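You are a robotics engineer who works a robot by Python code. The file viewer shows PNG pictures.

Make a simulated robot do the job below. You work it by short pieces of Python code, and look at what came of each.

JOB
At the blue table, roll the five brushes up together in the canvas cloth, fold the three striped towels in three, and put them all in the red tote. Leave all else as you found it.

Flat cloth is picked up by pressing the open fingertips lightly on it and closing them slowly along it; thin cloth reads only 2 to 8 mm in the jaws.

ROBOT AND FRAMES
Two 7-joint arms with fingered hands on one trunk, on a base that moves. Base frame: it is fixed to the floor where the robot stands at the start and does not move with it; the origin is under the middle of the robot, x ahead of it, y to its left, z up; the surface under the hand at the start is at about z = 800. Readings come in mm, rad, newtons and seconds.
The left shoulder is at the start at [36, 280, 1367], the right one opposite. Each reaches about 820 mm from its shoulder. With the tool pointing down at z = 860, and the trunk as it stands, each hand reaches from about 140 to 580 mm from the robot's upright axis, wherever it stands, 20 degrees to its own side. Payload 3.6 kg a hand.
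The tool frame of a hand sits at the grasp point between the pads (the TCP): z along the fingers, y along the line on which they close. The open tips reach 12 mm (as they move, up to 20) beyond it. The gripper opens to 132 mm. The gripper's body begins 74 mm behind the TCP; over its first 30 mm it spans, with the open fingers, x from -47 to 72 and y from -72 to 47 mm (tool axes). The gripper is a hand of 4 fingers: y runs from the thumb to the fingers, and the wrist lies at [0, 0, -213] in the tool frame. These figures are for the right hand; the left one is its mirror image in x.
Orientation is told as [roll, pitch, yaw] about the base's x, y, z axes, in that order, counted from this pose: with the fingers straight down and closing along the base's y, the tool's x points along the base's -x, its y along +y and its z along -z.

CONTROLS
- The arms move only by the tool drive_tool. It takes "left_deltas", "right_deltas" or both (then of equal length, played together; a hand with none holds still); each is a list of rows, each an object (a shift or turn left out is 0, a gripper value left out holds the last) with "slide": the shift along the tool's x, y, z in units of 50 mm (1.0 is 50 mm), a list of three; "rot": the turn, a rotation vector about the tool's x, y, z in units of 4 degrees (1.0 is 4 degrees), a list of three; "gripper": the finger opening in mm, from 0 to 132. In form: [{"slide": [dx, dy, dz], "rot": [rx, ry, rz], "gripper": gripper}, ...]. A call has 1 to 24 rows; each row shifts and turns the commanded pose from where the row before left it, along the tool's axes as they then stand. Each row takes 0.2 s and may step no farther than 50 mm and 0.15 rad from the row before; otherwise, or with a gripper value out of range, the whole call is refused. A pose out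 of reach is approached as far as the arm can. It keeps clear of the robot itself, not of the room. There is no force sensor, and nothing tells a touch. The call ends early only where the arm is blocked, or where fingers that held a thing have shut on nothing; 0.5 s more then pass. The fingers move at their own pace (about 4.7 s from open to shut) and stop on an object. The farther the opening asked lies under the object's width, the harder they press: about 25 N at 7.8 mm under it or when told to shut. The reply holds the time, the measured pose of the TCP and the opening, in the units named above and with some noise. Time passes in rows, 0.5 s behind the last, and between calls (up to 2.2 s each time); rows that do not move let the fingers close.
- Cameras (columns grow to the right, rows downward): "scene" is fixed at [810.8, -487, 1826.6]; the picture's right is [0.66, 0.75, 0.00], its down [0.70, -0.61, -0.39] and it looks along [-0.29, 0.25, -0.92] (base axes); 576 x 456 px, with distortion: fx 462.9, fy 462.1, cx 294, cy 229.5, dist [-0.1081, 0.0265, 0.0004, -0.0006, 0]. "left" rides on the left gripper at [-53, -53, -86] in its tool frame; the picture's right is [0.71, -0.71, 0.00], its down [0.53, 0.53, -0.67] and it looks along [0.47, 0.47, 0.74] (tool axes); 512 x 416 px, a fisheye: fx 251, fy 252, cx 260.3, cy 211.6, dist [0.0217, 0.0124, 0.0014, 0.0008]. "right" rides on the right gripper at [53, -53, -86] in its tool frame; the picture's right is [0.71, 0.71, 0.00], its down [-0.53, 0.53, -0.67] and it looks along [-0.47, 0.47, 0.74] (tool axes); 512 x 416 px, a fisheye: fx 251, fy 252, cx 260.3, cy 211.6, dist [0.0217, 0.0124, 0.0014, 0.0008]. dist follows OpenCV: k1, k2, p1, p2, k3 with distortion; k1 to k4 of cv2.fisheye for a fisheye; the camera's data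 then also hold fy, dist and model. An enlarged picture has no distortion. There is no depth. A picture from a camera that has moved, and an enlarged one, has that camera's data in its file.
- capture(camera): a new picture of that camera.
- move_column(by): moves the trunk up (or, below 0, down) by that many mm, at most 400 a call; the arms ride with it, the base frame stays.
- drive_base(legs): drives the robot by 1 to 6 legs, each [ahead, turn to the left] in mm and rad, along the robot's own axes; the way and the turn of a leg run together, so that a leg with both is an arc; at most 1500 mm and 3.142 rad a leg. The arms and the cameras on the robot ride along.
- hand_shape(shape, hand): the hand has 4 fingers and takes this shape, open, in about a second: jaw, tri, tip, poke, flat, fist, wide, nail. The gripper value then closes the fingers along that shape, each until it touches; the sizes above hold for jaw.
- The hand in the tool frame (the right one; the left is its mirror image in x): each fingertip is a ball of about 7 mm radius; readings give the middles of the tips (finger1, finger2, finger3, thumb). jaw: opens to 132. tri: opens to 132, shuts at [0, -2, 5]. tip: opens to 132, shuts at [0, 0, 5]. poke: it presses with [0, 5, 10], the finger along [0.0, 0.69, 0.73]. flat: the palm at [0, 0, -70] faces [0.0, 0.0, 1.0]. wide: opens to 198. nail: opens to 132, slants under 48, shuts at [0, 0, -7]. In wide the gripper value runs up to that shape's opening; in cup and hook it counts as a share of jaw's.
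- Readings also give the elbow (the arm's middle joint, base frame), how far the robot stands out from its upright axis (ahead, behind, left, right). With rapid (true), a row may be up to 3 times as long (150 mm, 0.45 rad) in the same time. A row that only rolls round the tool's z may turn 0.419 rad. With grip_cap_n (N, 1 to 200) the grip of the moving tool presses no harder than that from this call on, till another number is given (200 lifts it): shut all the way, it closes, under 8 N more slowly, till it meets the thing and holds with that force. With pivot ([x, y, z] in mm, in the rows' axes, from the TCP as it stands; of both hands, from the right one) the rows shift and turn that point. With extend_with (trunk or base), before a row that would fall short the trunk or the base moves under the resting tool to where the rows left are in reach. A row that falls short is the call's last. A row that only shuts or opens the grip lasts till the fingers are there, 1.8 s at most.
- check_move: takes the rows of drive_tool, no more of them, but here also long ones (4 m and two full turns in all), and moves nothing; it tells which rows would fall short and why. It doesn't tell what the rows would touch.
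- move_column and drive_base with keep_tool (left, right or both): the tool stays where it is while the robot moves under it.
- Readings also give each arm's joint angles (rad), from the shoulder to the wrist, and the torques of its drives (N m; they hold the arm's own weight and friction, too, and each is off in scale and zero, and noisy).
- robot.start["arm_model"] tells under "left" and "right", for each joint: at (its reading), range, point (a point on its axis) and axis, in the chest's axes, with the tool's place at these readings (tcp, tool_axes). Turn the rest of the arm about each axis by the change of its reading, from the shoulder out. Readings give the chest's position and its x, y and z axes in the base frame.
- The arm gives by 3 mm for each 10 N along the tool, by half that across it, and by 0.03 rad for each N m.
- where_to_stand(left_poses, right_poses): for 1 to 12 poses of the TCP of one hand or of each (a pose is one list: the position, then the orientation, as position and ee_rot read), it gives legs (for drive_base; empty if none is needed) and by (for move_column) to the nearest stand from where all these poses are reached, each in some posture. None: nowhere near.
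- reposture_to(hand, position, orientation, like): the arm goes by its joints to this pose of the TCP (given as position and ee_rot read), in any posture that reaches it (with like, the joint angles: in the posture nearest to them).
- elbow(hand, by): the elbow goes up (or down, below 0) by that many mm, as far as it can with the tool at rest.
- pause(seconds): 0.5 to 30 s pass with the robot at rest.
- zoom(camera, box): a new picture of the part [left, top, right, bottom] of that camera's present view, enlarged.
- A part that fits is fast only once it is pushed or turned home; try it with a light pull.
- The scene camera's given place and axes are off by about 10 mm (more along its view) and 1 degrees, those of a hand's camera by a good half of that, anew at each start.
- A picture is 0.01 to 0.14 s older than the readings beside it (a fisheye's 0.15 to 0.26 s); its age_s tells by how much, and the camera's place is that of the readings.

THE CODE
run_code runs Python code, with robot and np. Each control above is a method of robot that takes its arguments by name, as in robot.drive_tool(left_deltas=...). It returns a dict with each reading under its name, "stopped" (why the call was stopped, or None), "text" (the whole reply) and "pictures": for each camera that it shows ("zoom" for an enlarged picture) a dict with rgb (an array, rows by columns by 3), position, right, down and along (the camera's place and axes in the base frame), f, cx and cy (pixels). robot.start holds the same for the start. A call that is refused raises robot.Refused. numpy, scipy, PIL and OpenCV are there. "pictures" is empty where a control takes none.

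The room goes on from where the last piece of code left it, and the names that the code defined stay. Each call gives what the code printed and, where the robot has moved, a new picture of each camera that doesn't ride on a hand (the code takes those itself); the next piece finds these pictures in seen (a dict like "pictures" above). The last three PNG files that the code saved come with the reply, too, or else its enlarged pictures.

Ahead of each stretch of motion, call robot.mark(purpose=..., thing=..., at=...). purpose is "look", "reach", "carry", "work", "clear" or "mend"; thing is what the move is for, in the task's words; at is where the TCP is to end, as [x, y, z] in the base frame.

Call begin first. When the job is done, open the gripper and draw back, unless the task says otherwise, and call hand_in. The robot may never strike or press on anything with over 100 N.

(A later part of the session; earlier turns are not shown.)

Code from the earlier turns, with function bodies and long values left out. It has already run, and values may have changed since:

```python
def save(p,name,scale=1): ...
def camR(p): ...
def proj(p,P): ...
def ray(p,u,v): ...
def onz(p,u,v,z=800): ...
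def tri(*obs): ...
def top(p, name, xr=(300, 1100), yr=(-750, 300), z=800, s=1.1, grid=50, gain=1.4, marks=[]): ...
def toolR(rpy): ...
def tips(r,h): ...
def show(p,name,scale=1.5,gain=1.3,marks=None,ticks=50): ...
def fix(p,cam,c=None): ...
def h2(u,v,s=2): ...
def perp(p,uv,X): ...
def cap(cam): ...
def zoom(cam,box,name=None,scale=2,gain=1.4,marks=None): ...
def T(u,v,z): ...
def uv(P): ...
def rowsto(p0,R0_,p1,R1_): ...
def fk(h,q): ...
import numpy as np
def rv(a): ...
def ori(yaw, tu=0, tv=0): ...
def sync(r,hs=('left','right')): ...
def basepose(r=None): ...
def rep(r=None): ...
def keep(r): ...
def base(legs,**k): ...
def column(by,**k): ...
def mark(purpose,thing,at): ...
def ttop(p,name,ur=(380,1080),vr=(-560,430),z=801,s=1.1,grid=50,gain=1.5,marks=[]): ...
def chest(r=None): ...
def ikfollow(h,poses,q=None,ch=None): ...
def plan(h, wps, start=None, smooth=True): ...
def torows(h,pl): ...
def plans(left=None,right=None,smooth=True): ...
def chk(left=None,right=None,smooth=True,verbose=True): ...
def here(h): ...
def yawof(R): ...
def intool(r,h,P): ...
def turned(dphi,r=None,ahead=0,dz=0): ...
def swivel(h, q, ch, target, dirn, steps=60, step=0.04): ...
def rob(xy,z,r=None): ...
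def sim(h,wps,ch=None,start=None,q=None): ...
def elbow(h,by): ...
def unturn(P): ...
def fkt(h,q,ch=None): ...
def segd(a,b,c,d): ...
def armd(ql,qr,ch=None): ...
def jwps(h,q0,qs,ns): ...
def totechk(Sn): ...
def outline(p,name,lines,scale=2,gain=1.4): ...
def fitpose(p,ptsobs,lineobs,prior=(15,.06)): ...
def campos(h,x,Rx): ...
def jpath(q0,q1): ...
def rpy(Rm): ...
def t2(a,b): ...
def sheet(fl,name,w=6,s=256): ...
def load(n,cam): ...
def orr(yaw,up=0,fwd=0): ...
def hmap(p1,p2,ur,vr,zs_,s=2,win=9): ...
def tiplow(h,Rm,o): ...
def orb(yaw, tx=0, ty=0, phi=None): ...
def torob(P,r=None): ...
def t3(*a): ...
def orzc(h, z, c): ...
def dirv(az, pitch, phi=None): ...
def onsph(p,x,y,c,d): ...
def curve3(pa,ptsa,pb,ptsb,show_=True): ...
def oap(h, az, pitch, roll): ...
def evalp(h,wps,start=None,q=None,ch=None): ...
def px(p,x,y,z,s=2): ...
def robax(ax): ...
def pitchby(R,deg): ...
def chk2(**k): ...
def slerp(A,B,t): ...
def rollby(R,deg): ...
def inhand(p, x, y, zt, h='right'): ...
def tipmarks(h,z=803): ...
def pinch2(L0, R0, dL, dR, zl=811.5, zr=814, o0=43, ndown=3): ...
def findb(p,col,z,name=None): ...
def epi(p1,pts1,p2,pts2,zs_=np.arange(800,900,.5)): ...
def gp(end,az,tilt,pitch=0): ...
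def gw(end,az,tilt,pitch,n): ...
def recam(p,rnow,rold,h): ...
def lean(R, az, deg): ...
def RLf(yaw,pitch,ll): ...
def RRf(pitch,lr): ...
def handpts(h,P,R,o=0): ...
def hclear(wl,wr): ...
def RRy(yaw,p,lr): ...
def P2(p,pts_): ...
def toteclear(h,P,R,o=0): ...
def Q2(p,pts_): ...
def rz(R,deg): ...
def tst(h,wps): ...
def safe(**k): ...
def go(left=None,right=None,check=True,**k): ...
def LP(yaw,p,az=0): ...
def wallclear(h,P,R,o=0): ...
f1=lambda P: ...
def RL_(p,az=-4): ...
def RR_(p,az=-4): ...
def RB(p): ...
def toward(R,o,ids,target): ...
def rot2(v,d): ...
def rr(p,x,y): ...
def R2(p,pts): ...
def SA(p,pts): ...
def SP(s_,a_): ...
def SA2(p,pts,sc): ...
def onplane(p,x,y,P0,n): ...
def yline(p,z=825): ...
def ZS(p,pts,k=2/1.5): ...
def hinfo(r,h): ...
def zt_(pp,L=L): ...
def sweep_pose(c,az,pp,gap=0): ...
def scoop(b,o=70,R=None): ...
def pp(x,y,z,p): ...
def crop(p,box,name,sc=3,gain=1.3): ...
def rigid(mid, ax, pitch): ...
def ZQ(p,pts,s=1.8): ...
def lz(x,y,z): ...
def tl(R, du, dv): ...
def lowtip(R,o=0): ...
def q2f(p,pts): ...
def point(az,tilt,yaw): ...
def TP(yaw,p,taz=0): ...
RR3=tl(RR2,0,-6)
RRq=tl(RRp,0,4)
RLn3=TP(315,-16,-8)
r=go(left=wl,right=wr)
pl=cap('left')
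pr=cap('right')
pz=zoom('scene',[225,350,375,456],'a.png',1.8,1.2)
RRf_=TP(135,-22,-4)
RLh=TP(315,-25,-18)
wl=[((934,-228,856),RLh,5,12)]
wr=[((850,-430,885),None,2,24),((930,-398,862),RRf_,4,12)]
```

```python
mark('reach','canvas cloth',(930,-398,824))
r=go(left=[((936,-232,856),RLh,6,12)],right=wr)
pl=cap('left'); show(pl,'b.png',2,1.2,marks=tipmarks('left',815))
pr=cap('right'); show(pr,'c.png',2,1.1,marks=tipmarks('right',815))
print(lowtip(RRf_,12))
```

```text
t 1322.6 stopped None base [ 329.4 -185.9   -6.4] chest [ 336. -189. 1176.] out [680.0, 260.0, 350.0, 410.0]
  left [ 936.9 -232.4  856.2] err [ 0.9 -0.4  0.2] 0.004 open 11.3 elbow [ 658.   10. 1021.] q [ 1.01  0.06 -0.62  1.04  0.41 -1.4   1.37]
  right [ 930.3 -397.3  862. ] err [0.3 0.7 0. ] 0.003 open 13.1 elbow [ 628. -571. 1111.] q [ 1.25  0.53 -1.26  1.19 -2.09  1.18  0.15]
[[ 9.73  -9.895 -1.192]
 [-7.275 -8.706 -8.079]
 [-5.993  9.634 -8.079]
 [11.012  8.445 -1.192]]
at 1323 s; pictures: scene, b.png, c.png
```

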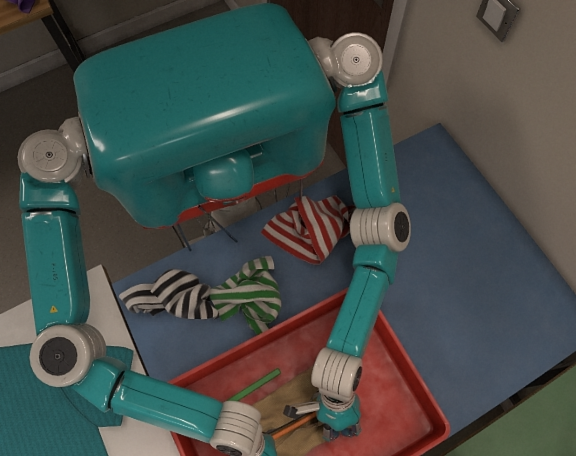

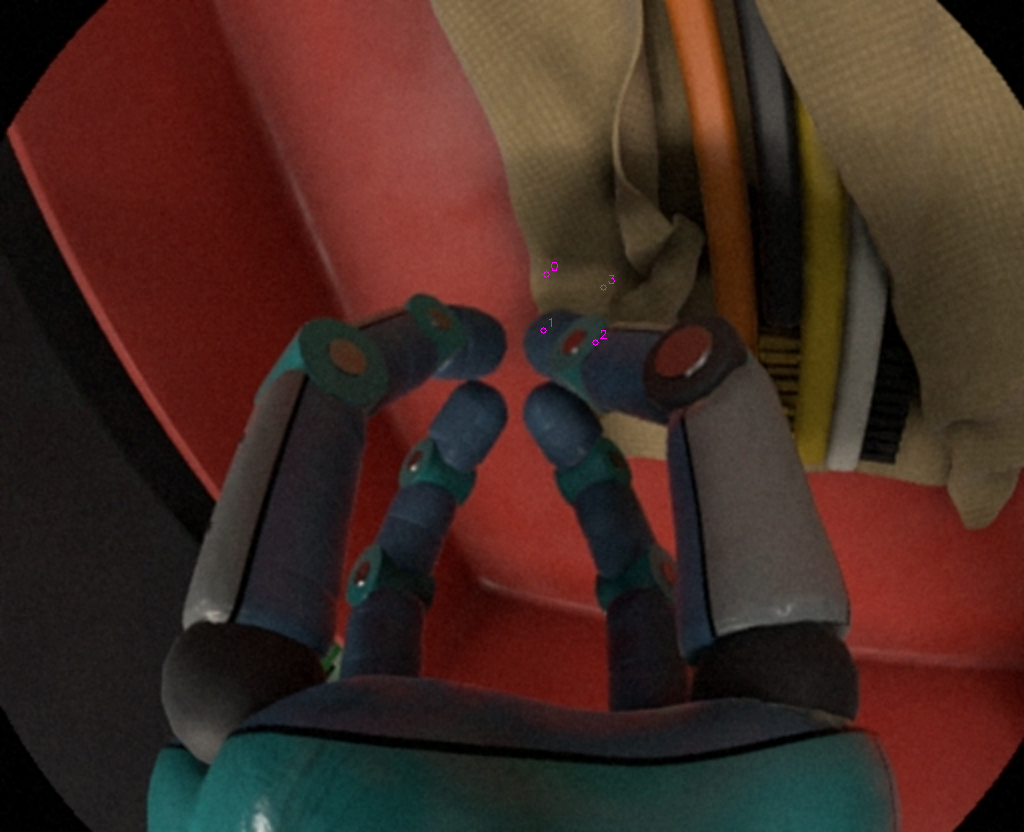

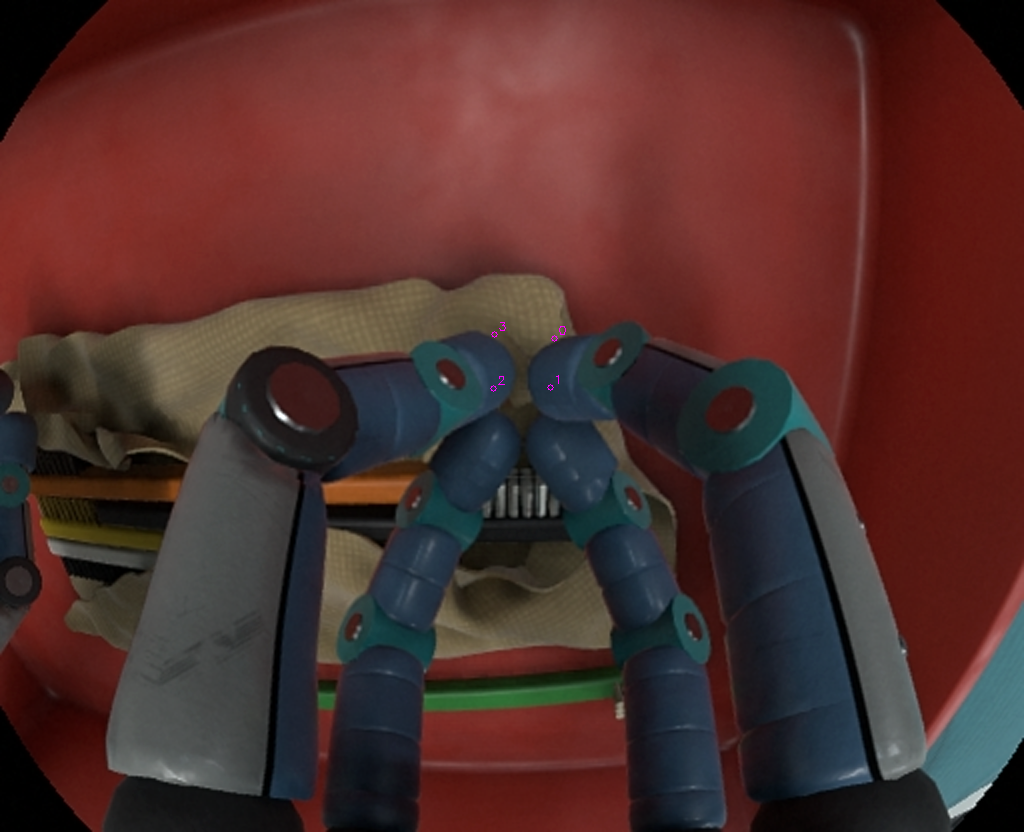

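```python
mark('work','canvas cloth',(962,-403,824.5))
r=go(left=[((934,-232,821.5),RLh,4,12)],right=[((934,-393,825),RRf_,4,12)])
print(r['left_fingertips'],r['right_fingertips'])
r=go(left=[((961,-212,821),TP(315,-27,-18),5,12)],right=[((961,-402,824.5),TP(135,-25,-4),5,12)])
print(r['left_fingertips'],r['right_fingertips'])
pl=cap('left'); show(pl,'b.png',2,1.2)
pr=cap('right'); show(pr,'c.png',2,1.1)
pz=zoom('scene',[225,350,375,456],'a.png',1.8,1.2)
```

```text
t 1324.0 stopped None base [ 329.4 -185.9   -6.4] chest [ 335. -189. 1176.] out [680.0, 260.0, 350.0, 400.0]
  left [ 934.9 -232.4  821.5] err [ 0.9 -0.4  0. ] 0.003 open 11.7 elbow [ 650.    7. 1010.] q [ 0.97  0.04 -0.64  0.98  0.38 -1.3   1.37]
  right [ 934.3 -392.6  827. ] err [0.3 0.4 2. ] 0.002 open 12.1 elbow [ 629. -555. 1093.] q [ 1.21  0.46 -1.28  1.09 -2.11  1.11  0.12]
[[-12.9, -0.1, 5.8], [-0.3, 13.0, 4.8], [12.1, 0.1, 5.5], [-0.2, -11.9, 4.8]] [[12.3, 0.1, 5.0], [0.0, 11.9, 5.1], [-11.2, 0.6, 5.2], [0.3, -11.9, 4.9]]
t 1325.5 stopped None base [ 329.4 -185.9   -6.4] chest [ 335. -189. 1176.] out [700.0, 260.0, 350.0, 380.0]
  left [ 961.2 -212.8  821.6] err [ 0.2 -0.8  0.6] 0.004 open 11.7 elbow [ 659.   16. 1018.] q [ 1.    0.08 -0.64  0.91  0.42 -1.22  1.32]
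  right [ 960.4 -399.8  827.6] err [-0.6  2.2  3.1] 0.010 open 11.2 elbow [ 631. -543. 1093.] q [ 1.22  0.42 -1.27  0.96 -2.12  1.03  0.06]
[[-12.9, -0.1, 5.8], [-0.3, 13.0, 4.8], [12.1, 0.1, 5.5], [-0.6, -12.8, 4.7]] [[12.3, 0.1, 5.0], [0.0, 11.9, 5.1], [-13.4, 0.0, 6.0], [0.3, -11.9, 4.9]]
at 1325 s; pictures: scene, b.png, c.png, a.png
```

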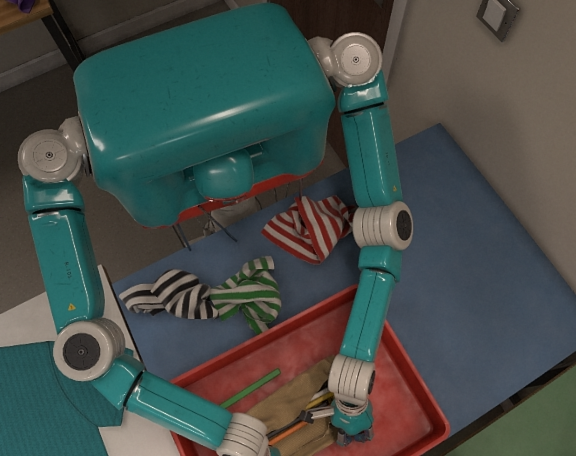

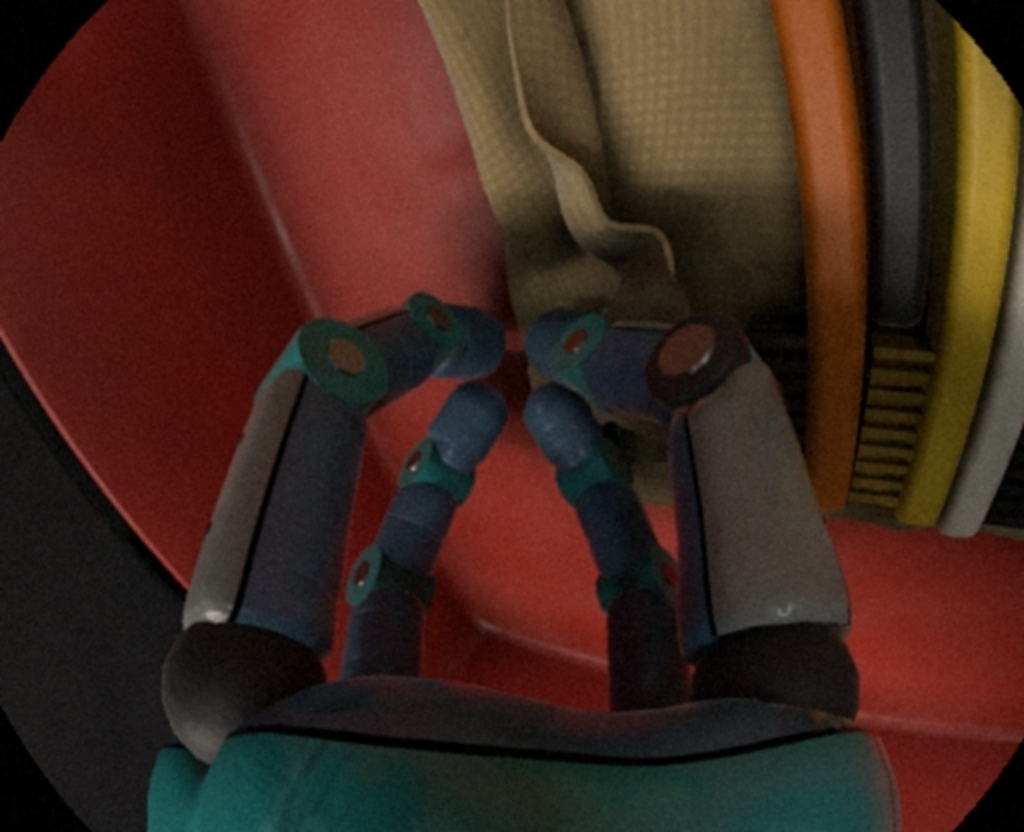

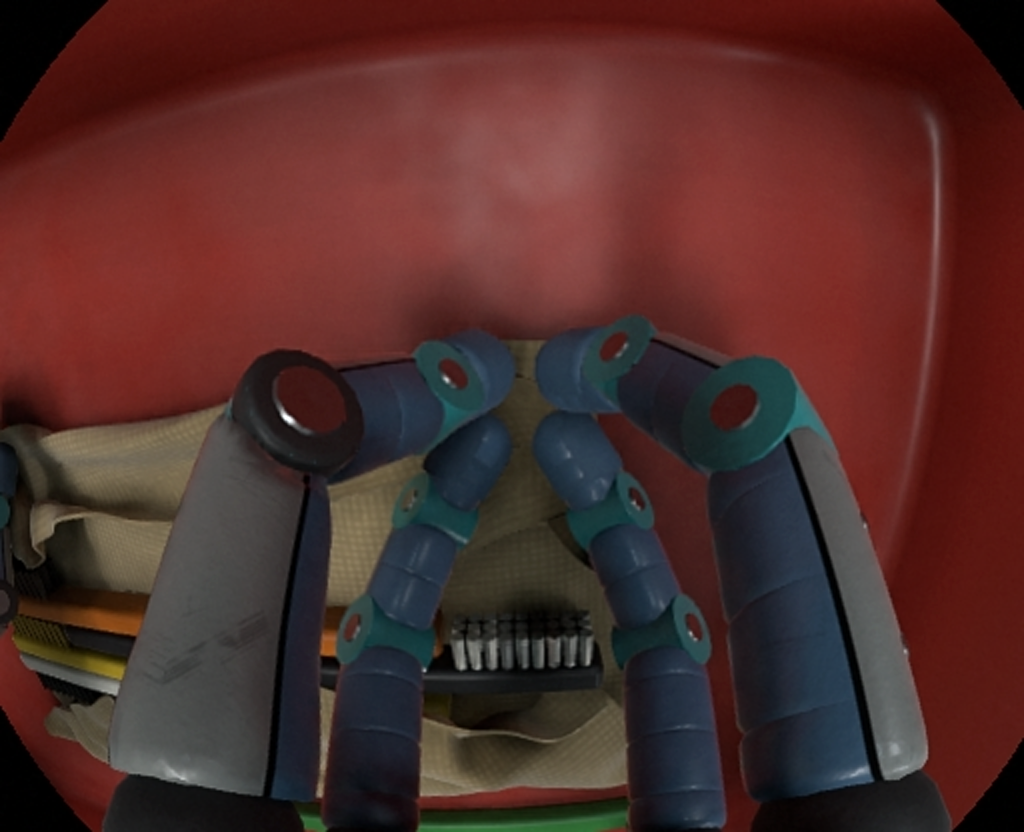

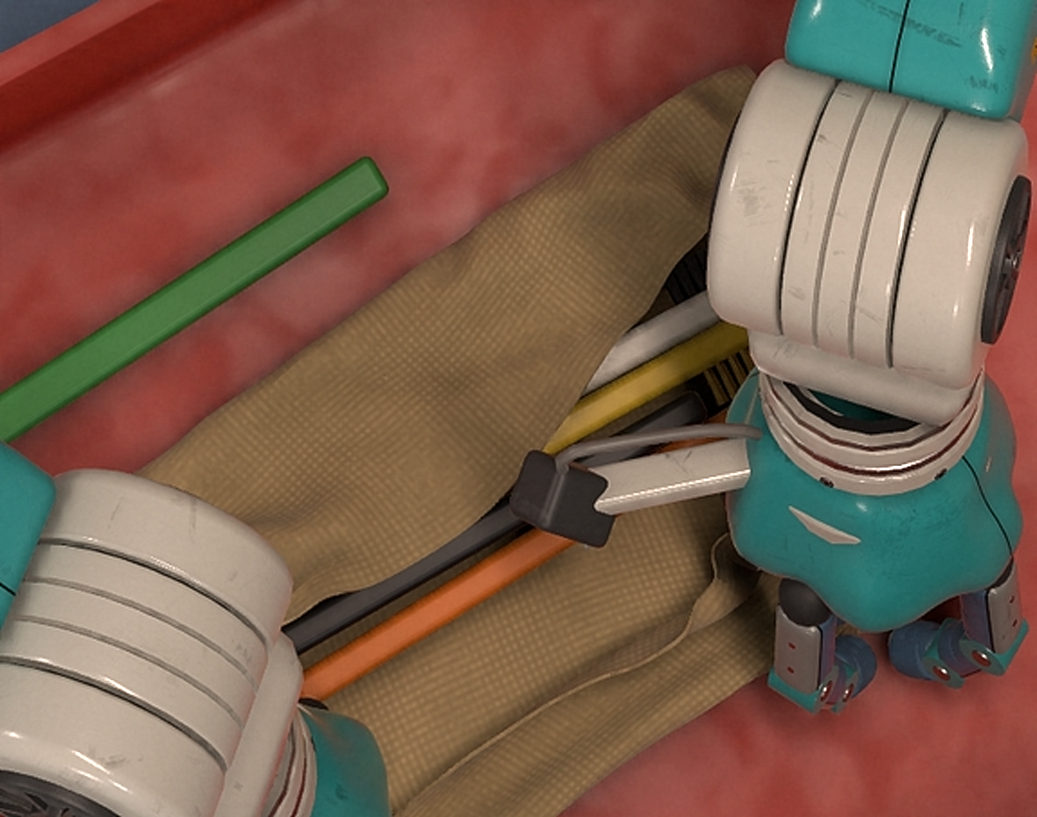

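```python
RLc=TP(315,-8,-6)
wl=[((961,-210,850),None,2,20),((850,-150,890),RLc,7,40)]
wr=[((960,-402,852),None,2,20),((860,-425,878),None,3,30),((790,-446,856),RR3,4,36)]
tst('left',wl);tst('right',wr)
mark('reach','green brush',(790,-446,829))
r=go(left=wl,right=wr)
pl=cap('left'); show(pl,'b.png',2,1.2)
pr=cap('right'); show(pr,'c.png',2,1.1,marks=tipmarks('right',829))
pz=zoom('scene',[225,350,375,456],'a.png',1.8,1.2)
```

```text
left q [ 0.88  0.19 -0.53  1.46  0.56 -1.93  1.59] elbow vmax 63 zmin 996 rob [291. 283. 996.] err 0.0 ['every row is in reach']
right q [ 1.17  0.81 -1.26  1.58 -1.75  1.38  0.02] elbow vmax -545 zmin 1098 rob [ 308. -435. 1122.] err 0.0 ['every row is in reach']
t 1328.2 stopped None base [ 329.4 -185.9   -6.4] chest [ 336. -189. 1176.] out [590.0, 260.0, 360.0, 500.0]
  left [ 850.8 -150.5  889.5] err [ 0.8 -0.5 -0.5] 0.003 open 39.6 elbow [652.  62. 996.] q [ 0.88  0.19 -0.53  1.46  0.56 -1.93  1.6 ]
  right [ 790.6 -445.8  856.4] err [0.6 0.2 0.4] 0.002 open 36.4 elbow [ 587. -654. 1122.] q [ 1.16  0.82 -1.25  1.58 -1.76  1.39  0.03]
at 1328 s; pictures: scene, b.png, c.png, a.png
```

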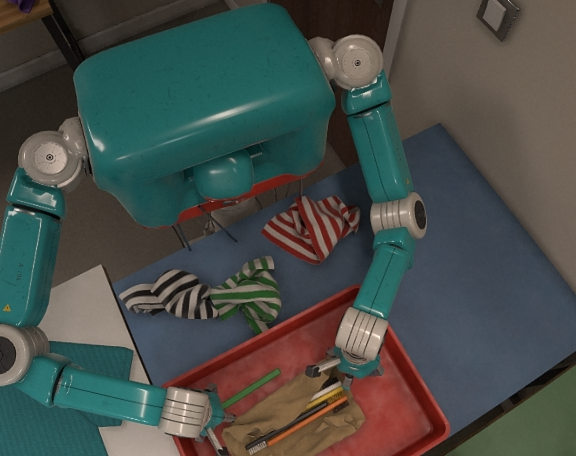

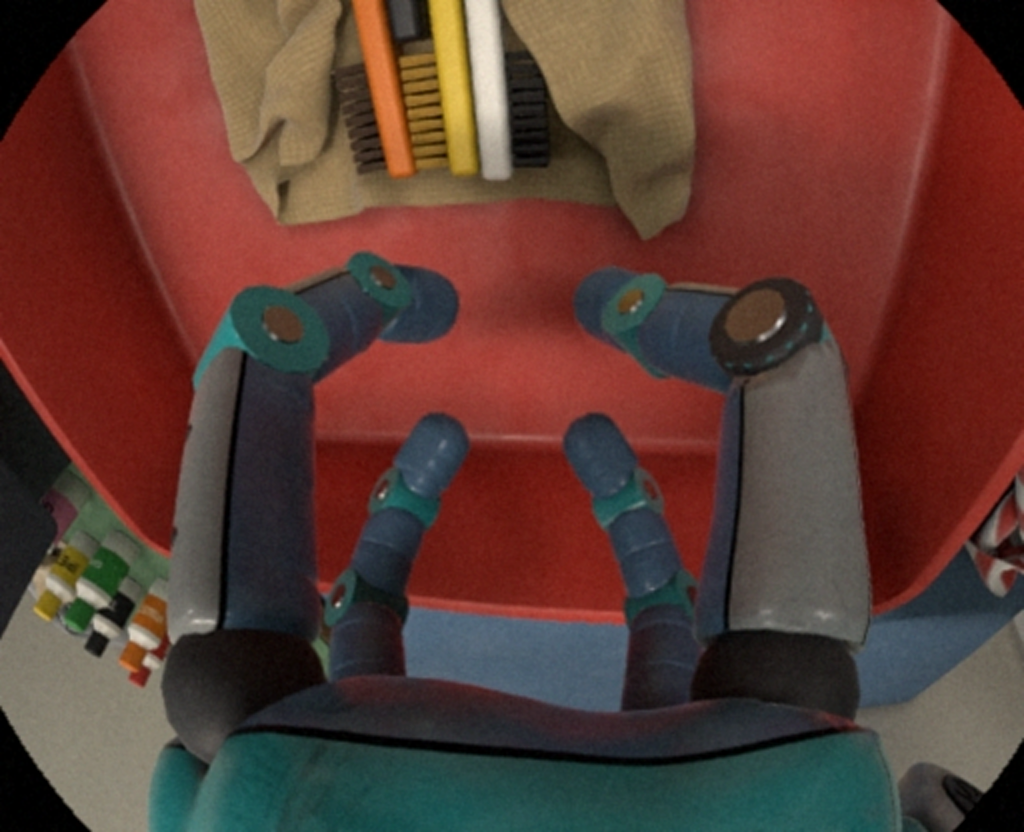

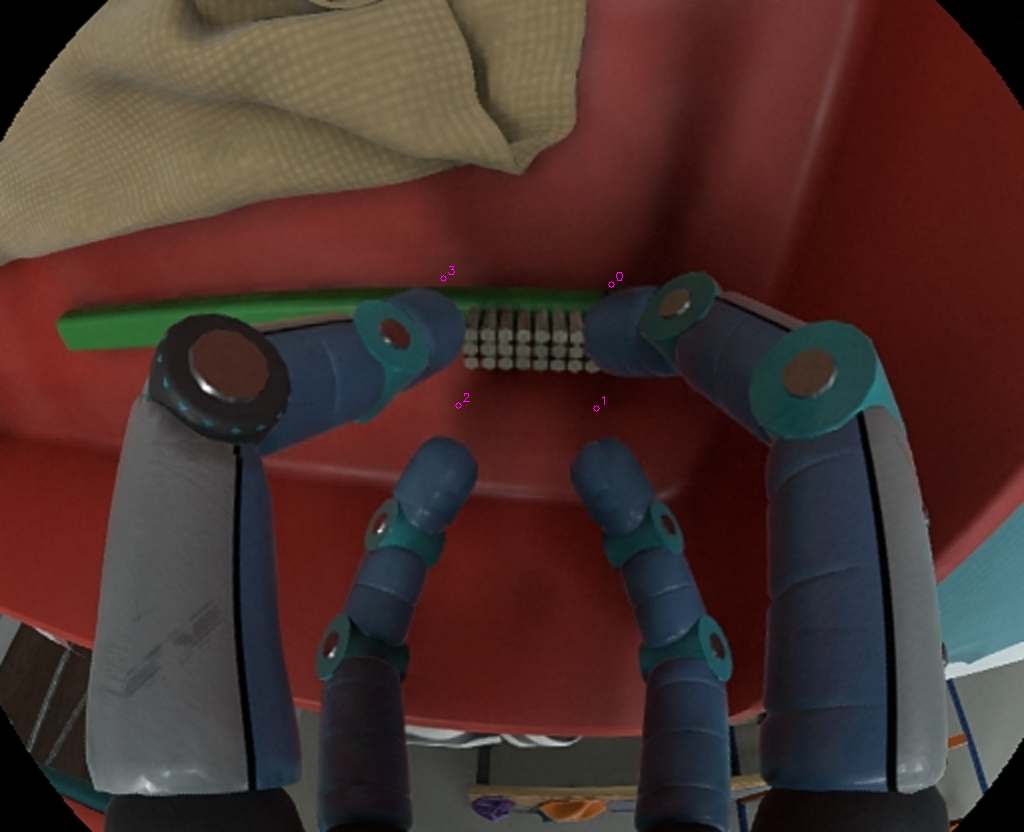

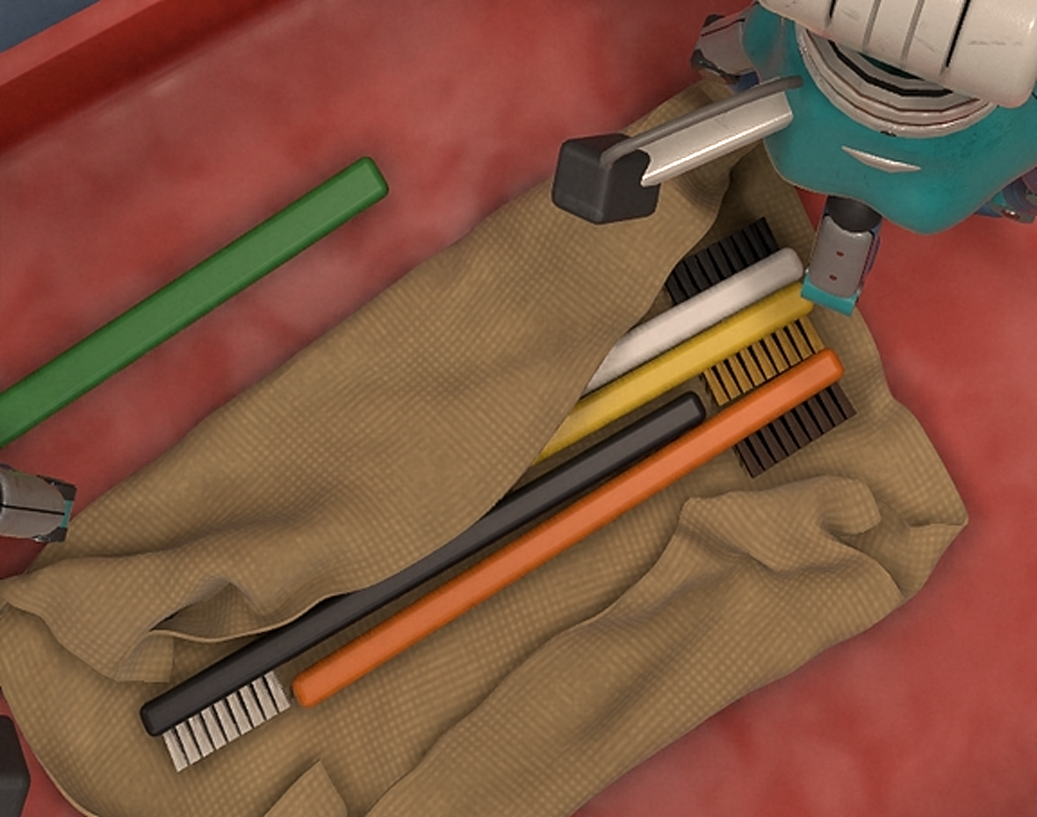

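```python
print('orange',ZQ(pz,[(303,688,820),(835,365,820),(755,475,818)]),'black',ZQ(pz,[(150,718,820),(180,768,820),(288,705,820)]),'pleat',ZQ(pz,[(690,500,825),(600,610,825),(450,725,825),(320,762,810)]),'green',ZQ(pz,[(378,172,814),(0,415,814)]))
r=go(right=[((789.5,-446,828),RR3,3,30)])
r=go(right=[(None,None,1,0)],grip_cap_n=18)
mark('carry','green brush',(912,-405,831))
r=go(right=[((790,-444,852),RR3,3)])
pr=cap('right'); show(pr,'c.png',2,1.1)
pz=zoom('scene',[225,350,375,456],'a.png',1.8,1.2)
```

```text
orange [(899, -373), (898, -188), (914, -225)] black [(885, -416), (901, -415), (901, -379)] pleat [(910, -246), (923, -285), (929, -339), (920, -378)] green [(779, -284), (787, -420)]
t 1329.3 stopped None base [ 329.4 -185.9   -6.4] chest [ 336. -189. 1176.] out [590.0, 260.0, 360.0, 500.0]
  left [ 850.8 -150.5  889.5] err [ 0.8 -0.5 -0.5] 0.003 open 39.6 elbow [652.  62. 996.] q [ 0.88  0.19 -0.53  1.46  0.56 -1.93  1.6 ]
  right [ 789.9 -446.3  828.2] err [ 0.4 -0.3  0.2] 0.004 open 29.5 elbow [ 586. -649. 1107.] q [ 1.13  0.79 -1.28  1.55 -1.79  1.34  0.01]
t 1330.8 stopped None base [ 329.4 -185.9   -6.4] chest [ 336. -189. 1176.] out [590.0, 260.0, 360.0, 500.0]
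  left [ 850.9 -150.6  889.4] err [ 0.9 -0.6 -0.6] 0.003 open 39.6 elbow [652.  62. 996.] q [ 0.88  0.19 -0.53  1.46  0.56 -1.93  1.6 ]
  right [ 789.6 -446.7  828. ] err [ 0.1 -0.7  0. ] 0.004 open 20.2 elbow [ 586. -649. 1107.] q [ 1.13  0.79 -1.28  1.55 -1.79  1.34  0.01]
t 1331.8 stopped None base [ 329.4 -185.9   -6.4] chest [ 336. -189. 1176.] out [590.0, 260.0, 360.0, 500.0]
  left [ 850.8 -150.5  889.5] err [ 0.8 -0.5 -0.5] 0.003 open 39.6 elbow [652.  62. 996.] q [ 0.88  0.19 -0.53  1.46  0.56 -1.93  1.6 ]
  right [ 790.3 -444.3  852.2] err [ 0.3 -0.3  0.2] 0.003 open 20.3 elbow [ 588. -652. 1119.] q [ 1.16  0.81 -1.26  1.58 -1.76  1.38  0.03]
at 1332 s; pictures: scene, c.png, a.png
```

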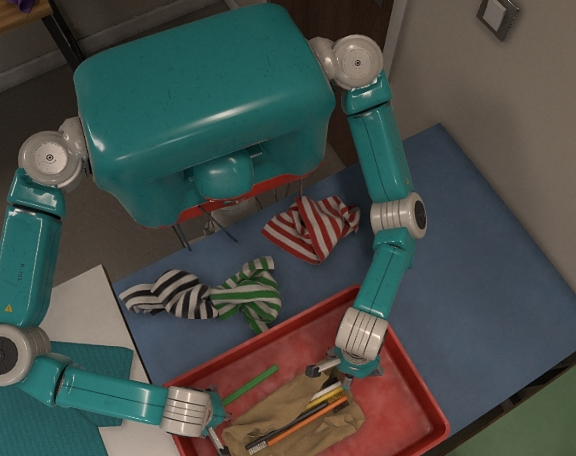

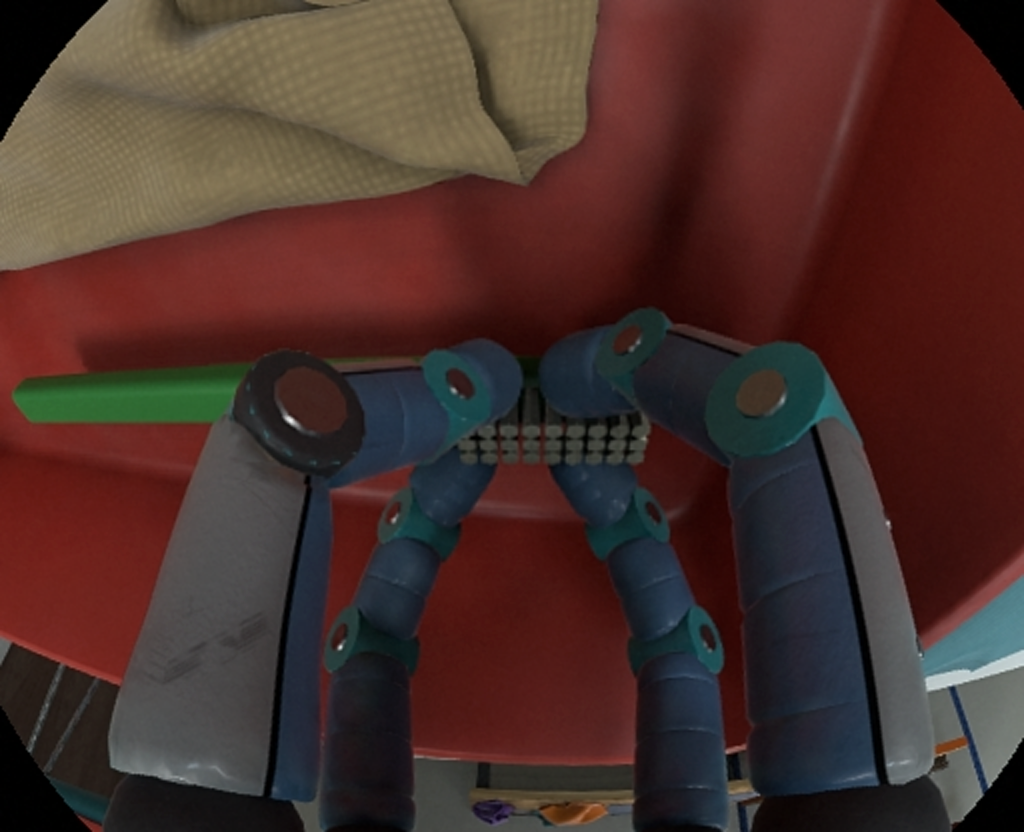

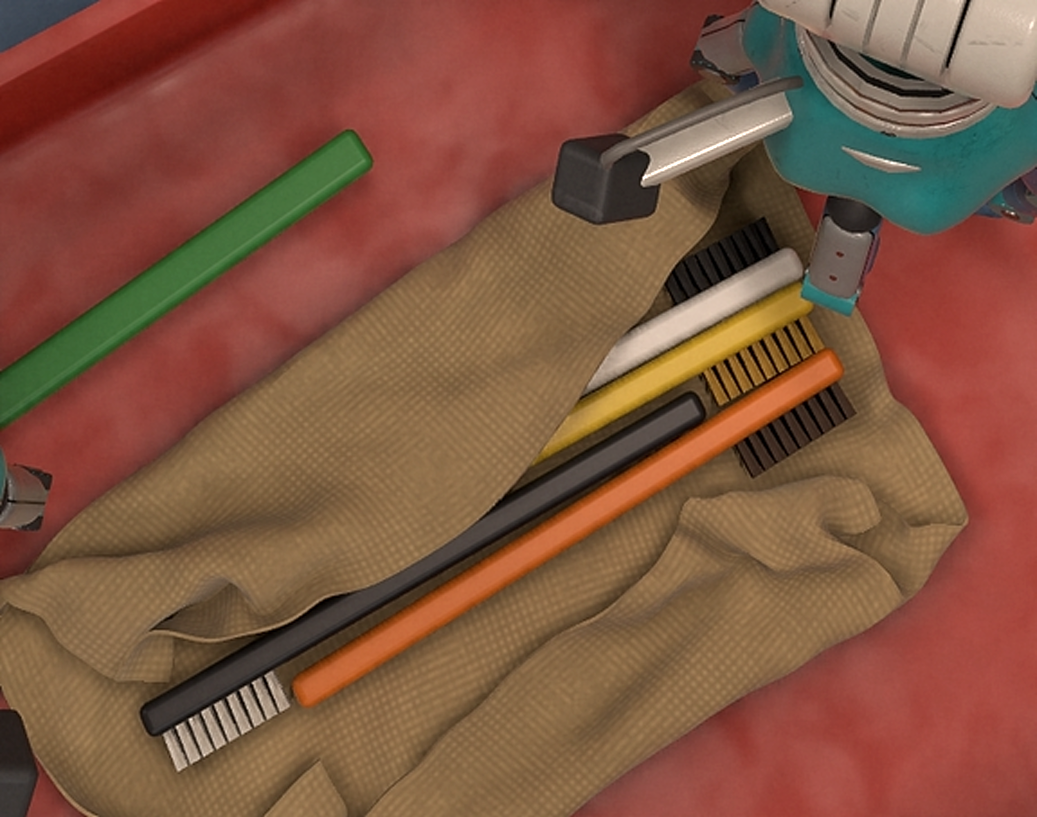

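```python
RG=tl(rz(RR3,-3),-6,0)
print(np.round(uv(RG[:,2]*100),1),np.round(uv(RR3[:,2]*100),1))
wr=[((830,-432,866),None,2),((912,-418,860),RG,4),((912,-418,845),RG,2)]
tst('right',wr+[((912,-405,831.5),RG,2)])
r=go(right=wr)
pr=cap('right'); show(pr,'c.png',2,1.1)
pl=cap('left'); show(pl,'b.png',2,1.2)
pz=zoom('scene',[225,350,375,456],'a.png',1.8,1.2)
```

```text
[ 10.6   3.5 -99.4] [  0.    3.5 -99.9]
right q [ 1.27  0.42 -1.26  0.87 -1.78  1.26 -0.23] elbow vmax -539 zmin 1106 rob [ 345. -316. 1106.] err 0.0 ['every row is in reach']
t 1333.7 stopped None base [ 329.4 -185.9   -6.4] chest [ 336. -189. 1176.] out [700.0, 260.0, 350.0, 390.0]
  left [ 850.5 -150.9  889.8] err [ 0.5 -0.9 -0.2] 0.003 open 39.6 elbow [652.  62. 996.] q [ 0.88  0.19 -0.53  1.46  0.56 -1.93  1.6 ]
  right [ 912.3 -418.4  844.5] err [ 0.3 -0.4 -0.5] 0.003 open 20.2 elbow [ 635. -554. 1114.] q [ 1.28  0.48 -1.25  0.92 -1.77  1.28 -0.23]
at 1334 s; pictures: scene, c.png, b.png, a.png
```

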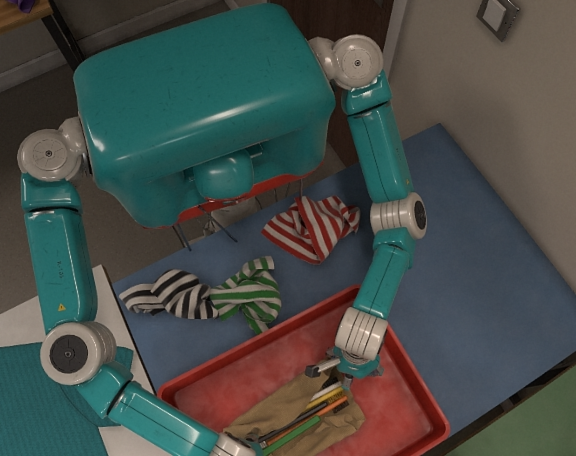

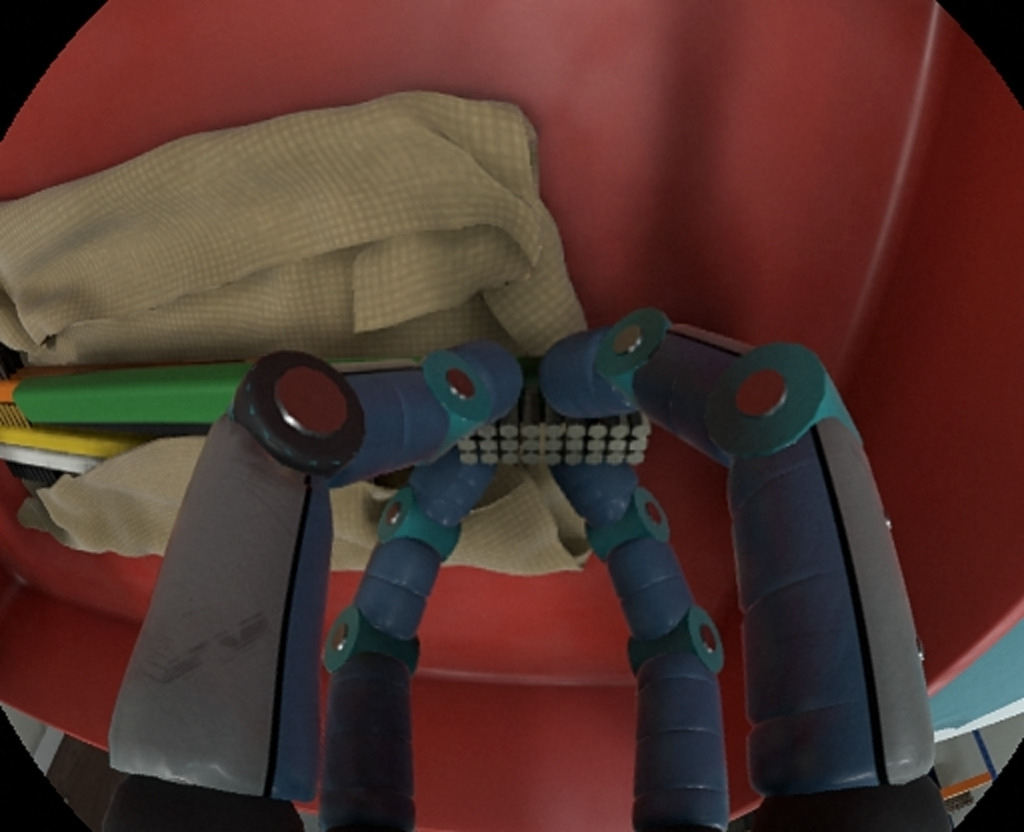

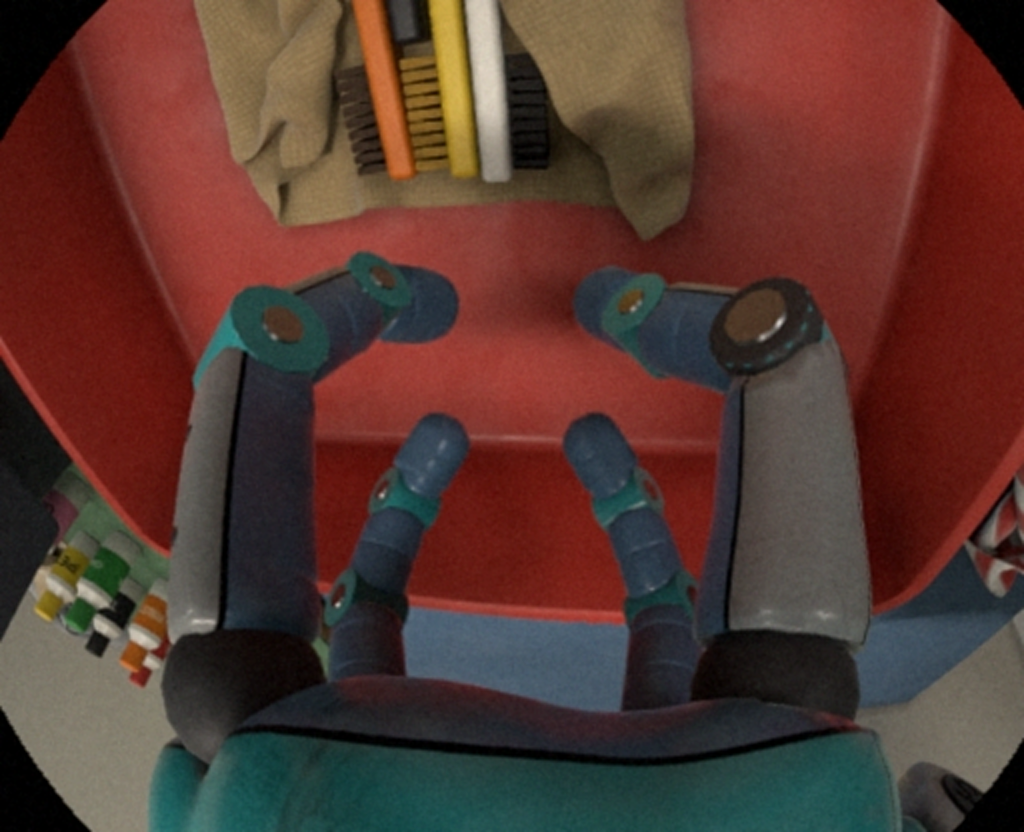

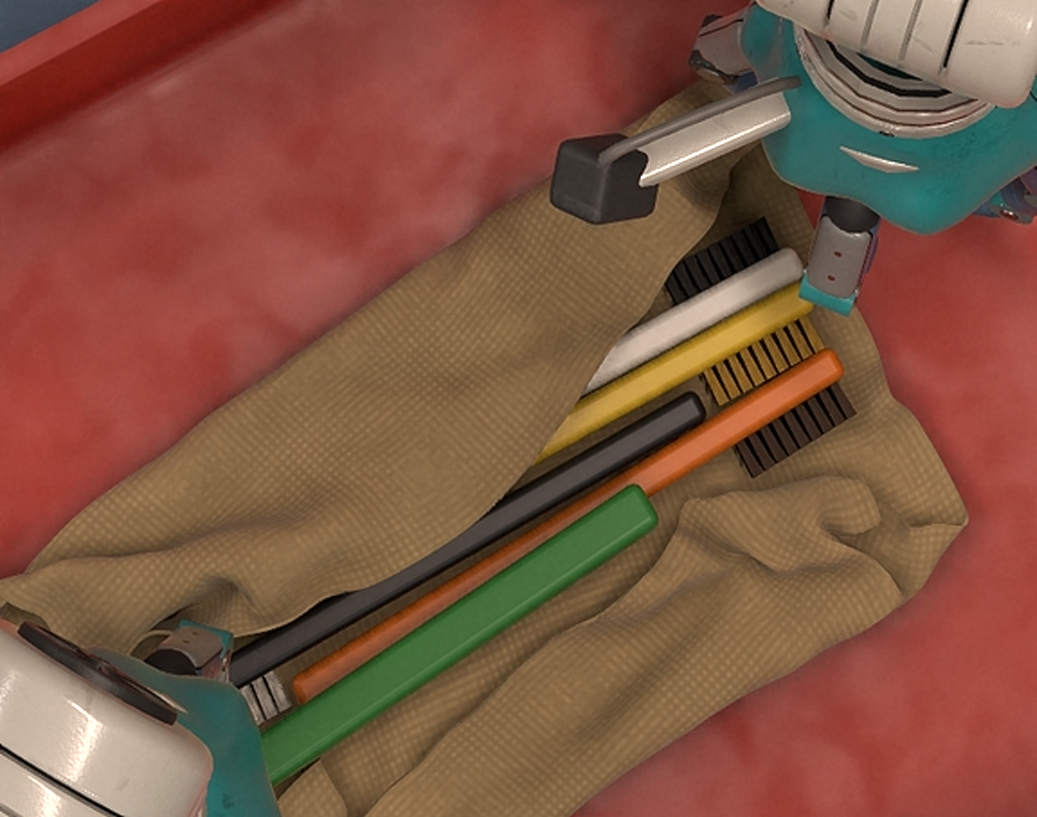

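```python
print(ZQ(pz,[(645,505,830),(270,757,830)]))
RG2=rz(RG,-1.6)
r=go(right=[((913,-419,832.5),RG2,3),((912.5,-403,831.5),RG2,3)])
pz=zoom('scene',[225,350,375,456],'a.png',1.8,1.2)
pr=cap('right'); show(pr,'c.png',2,1.1)
```

```text
[(905, -259), (911, -389)]
t 1335.4 stopped None base [ 329.4 -185.9   -6.4] chest [ 336. -189. 1176.] out [700.0, 260.0, 350.0, 380.0]
  left [ 850.6 -151.   889.8] err [ 0.6 -1.  -0.2] 0.003 open 39.6 elbow [652.  62. 996.] q [ 0.88  0.19 -0.53  1.46  0.56 -1.93  1.6 ]
  right [ 913.1 -403.4  831.8] err [ 0.6 -0.4  0.3] 0.002 open 20.3 elbow [ 637. -538. 1108.] q [ 1.27  0.42 -1.26  0.87 -1.78  1.26 -0.2 ]
at 1335 s; pictures: scene, a.png, c.png
```

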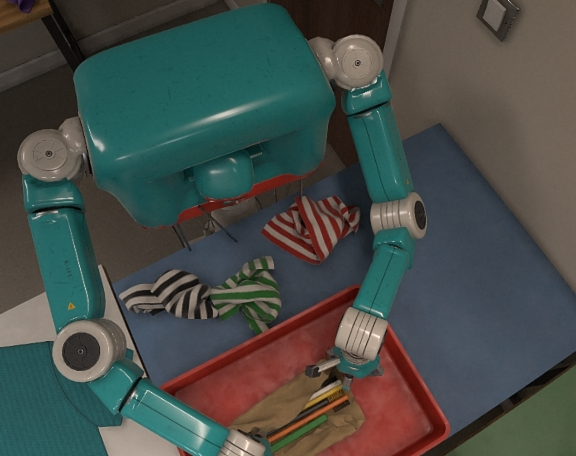

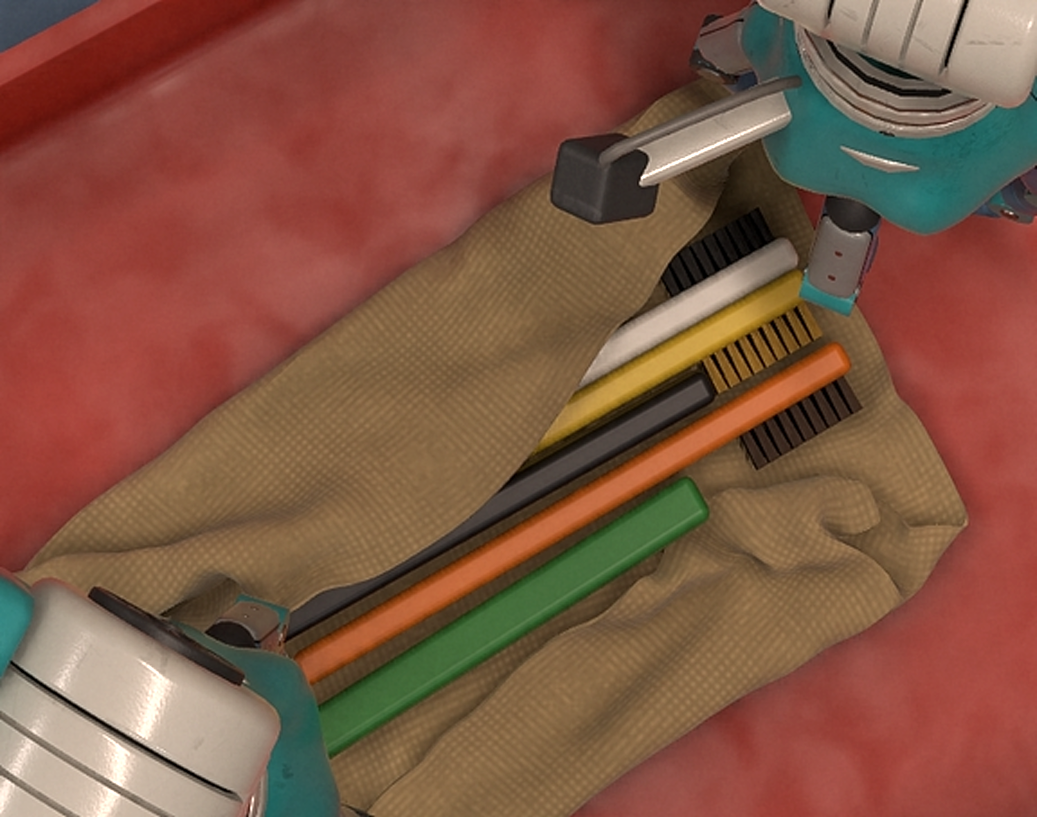

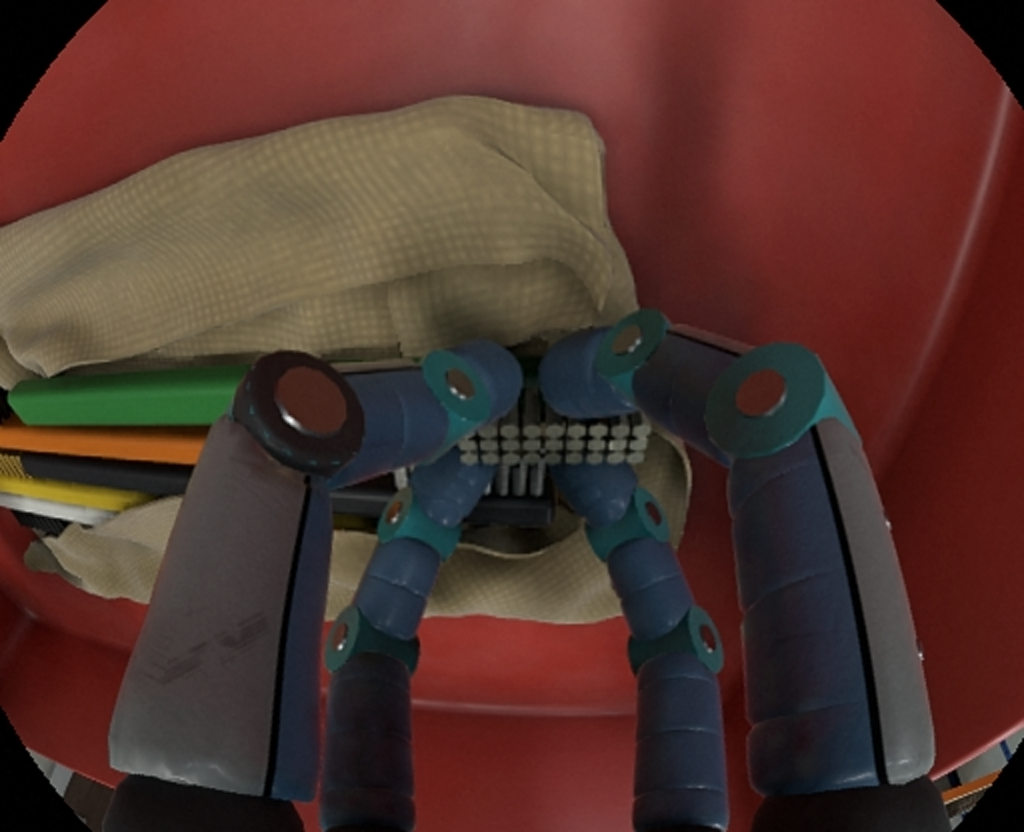

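```python
r=go(right=[((908,-404,831.5),rz(RG2,0.6),2)])
mark('clear','green brush',(905,-404,860))
r=go(right=[(None,None,1,28)],grip_cap_n=12)
RRn=TP(135,-6,-4)
RLn=TP(315,-6,-4)
wr=[((908,-404,860),None,2,32),((826,-400,868),RRn,5,38)]
wl=[((822,-215,868),RLn,7,38)]
tst('right',wr);tst('left',wl);print(hclear([((822,-215,868),RLn)],[((826,-400,868),RRn)]))
mark('reach','canvas cloth',(826,-400,820))
r=go(right=wr,left=wl)
pl=cap('left'); show(pl,'b.png',2,1.2,marks=tipmarks('left',812))
pr=cap('right'); show(pr,'c.png',2,1.1,marks=tipmarks('right',812))
pz=zoom('scene',[225,350,375,456],'a.png',1.8,1.2)
```

```text
t 1336.0 stopped None base [ 329.4 -185.9   -6.4] chest [ 336. -189. 1176.] out [690.0, 260.0, 350.0, 380.0]
  left [ 850.5 -150.9  889.8] err [ 0.5 -0.9 -0.2] 0.003 open 39.6 elbow [652.  62. 996.] q [ 0.88  0.19 -0.53  1.46  0.56 -1.93  1.6 ]
  right [ 909.2 -404.6  832.5] err [ 1.2 -0.6  1. ] 0.004 open 20.3 elbow [ 636. -544. 1108.] q [ 1.27  0.44 -1.27  0.91 -1.79  1.26 -0.18]
t 1337.1 stopped None base [ 329.4 -185.9   -6.4] chest [ 336. -189. 1176.] out [690.0, 260.0, 350.0, 380.0]
  left [ 850.5 -150.9  889.8] err [ 0.5 -0.9 -0.2] 0.003 open 39.6 elbow [652.  62. 996.] q [ 0.88  0.19 -0.53  1.46  0.56 -1.93  1.6 ]
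  right [ 909.2 -404.3  832.3] err [ 1.2 -0.3  0.8] 0.003 open 28.3 elbow [ 636. -544. 1108.] q [ 1.27  0.44 -1.26  0.91 -1.79  1.26 -0.18]
right q [ 1.24  0.68 -1.28  1.5  -1.85  1.38  0.25] elbow vmax -549 zmin 1115 rob [ 330. -392. 1125.] err 0.0 ['every row is in reach']
left q [ 0.91  0.03 -0.59  1.33  0.51 -1.89  1.7 ] elbow vmax 56 zmin 994 rob [288. 233. 995.] err 0.0 ['every row is in reach']
[39]
t 1339.4 stopped None base [ 329.4 -185.9   -6.4] chest [ 336. -189. 1176.] out [610.0, 260.0, 350.0, 460.0]
  left [ 822.8 -215.3  867.6] err [ 0.8 -0.3 -0.4] 0.006 open 38.0 elbow [640.  13. 995.] q [ 0.91  0.03 -0.59  1.34  0.5  -1.89  1.7 ]
  right [ 827.  -400.4  867.6] err [ 1.  -0.4 -0.4] 0.005 open 37.1 elbow [ 614. -613. 1127.] q [ 1.24  0.68 -1.28  1.5  -1.85  1.37  0.24]
at 1339 s; pictures: scene, b.png, c.png, a.png
```

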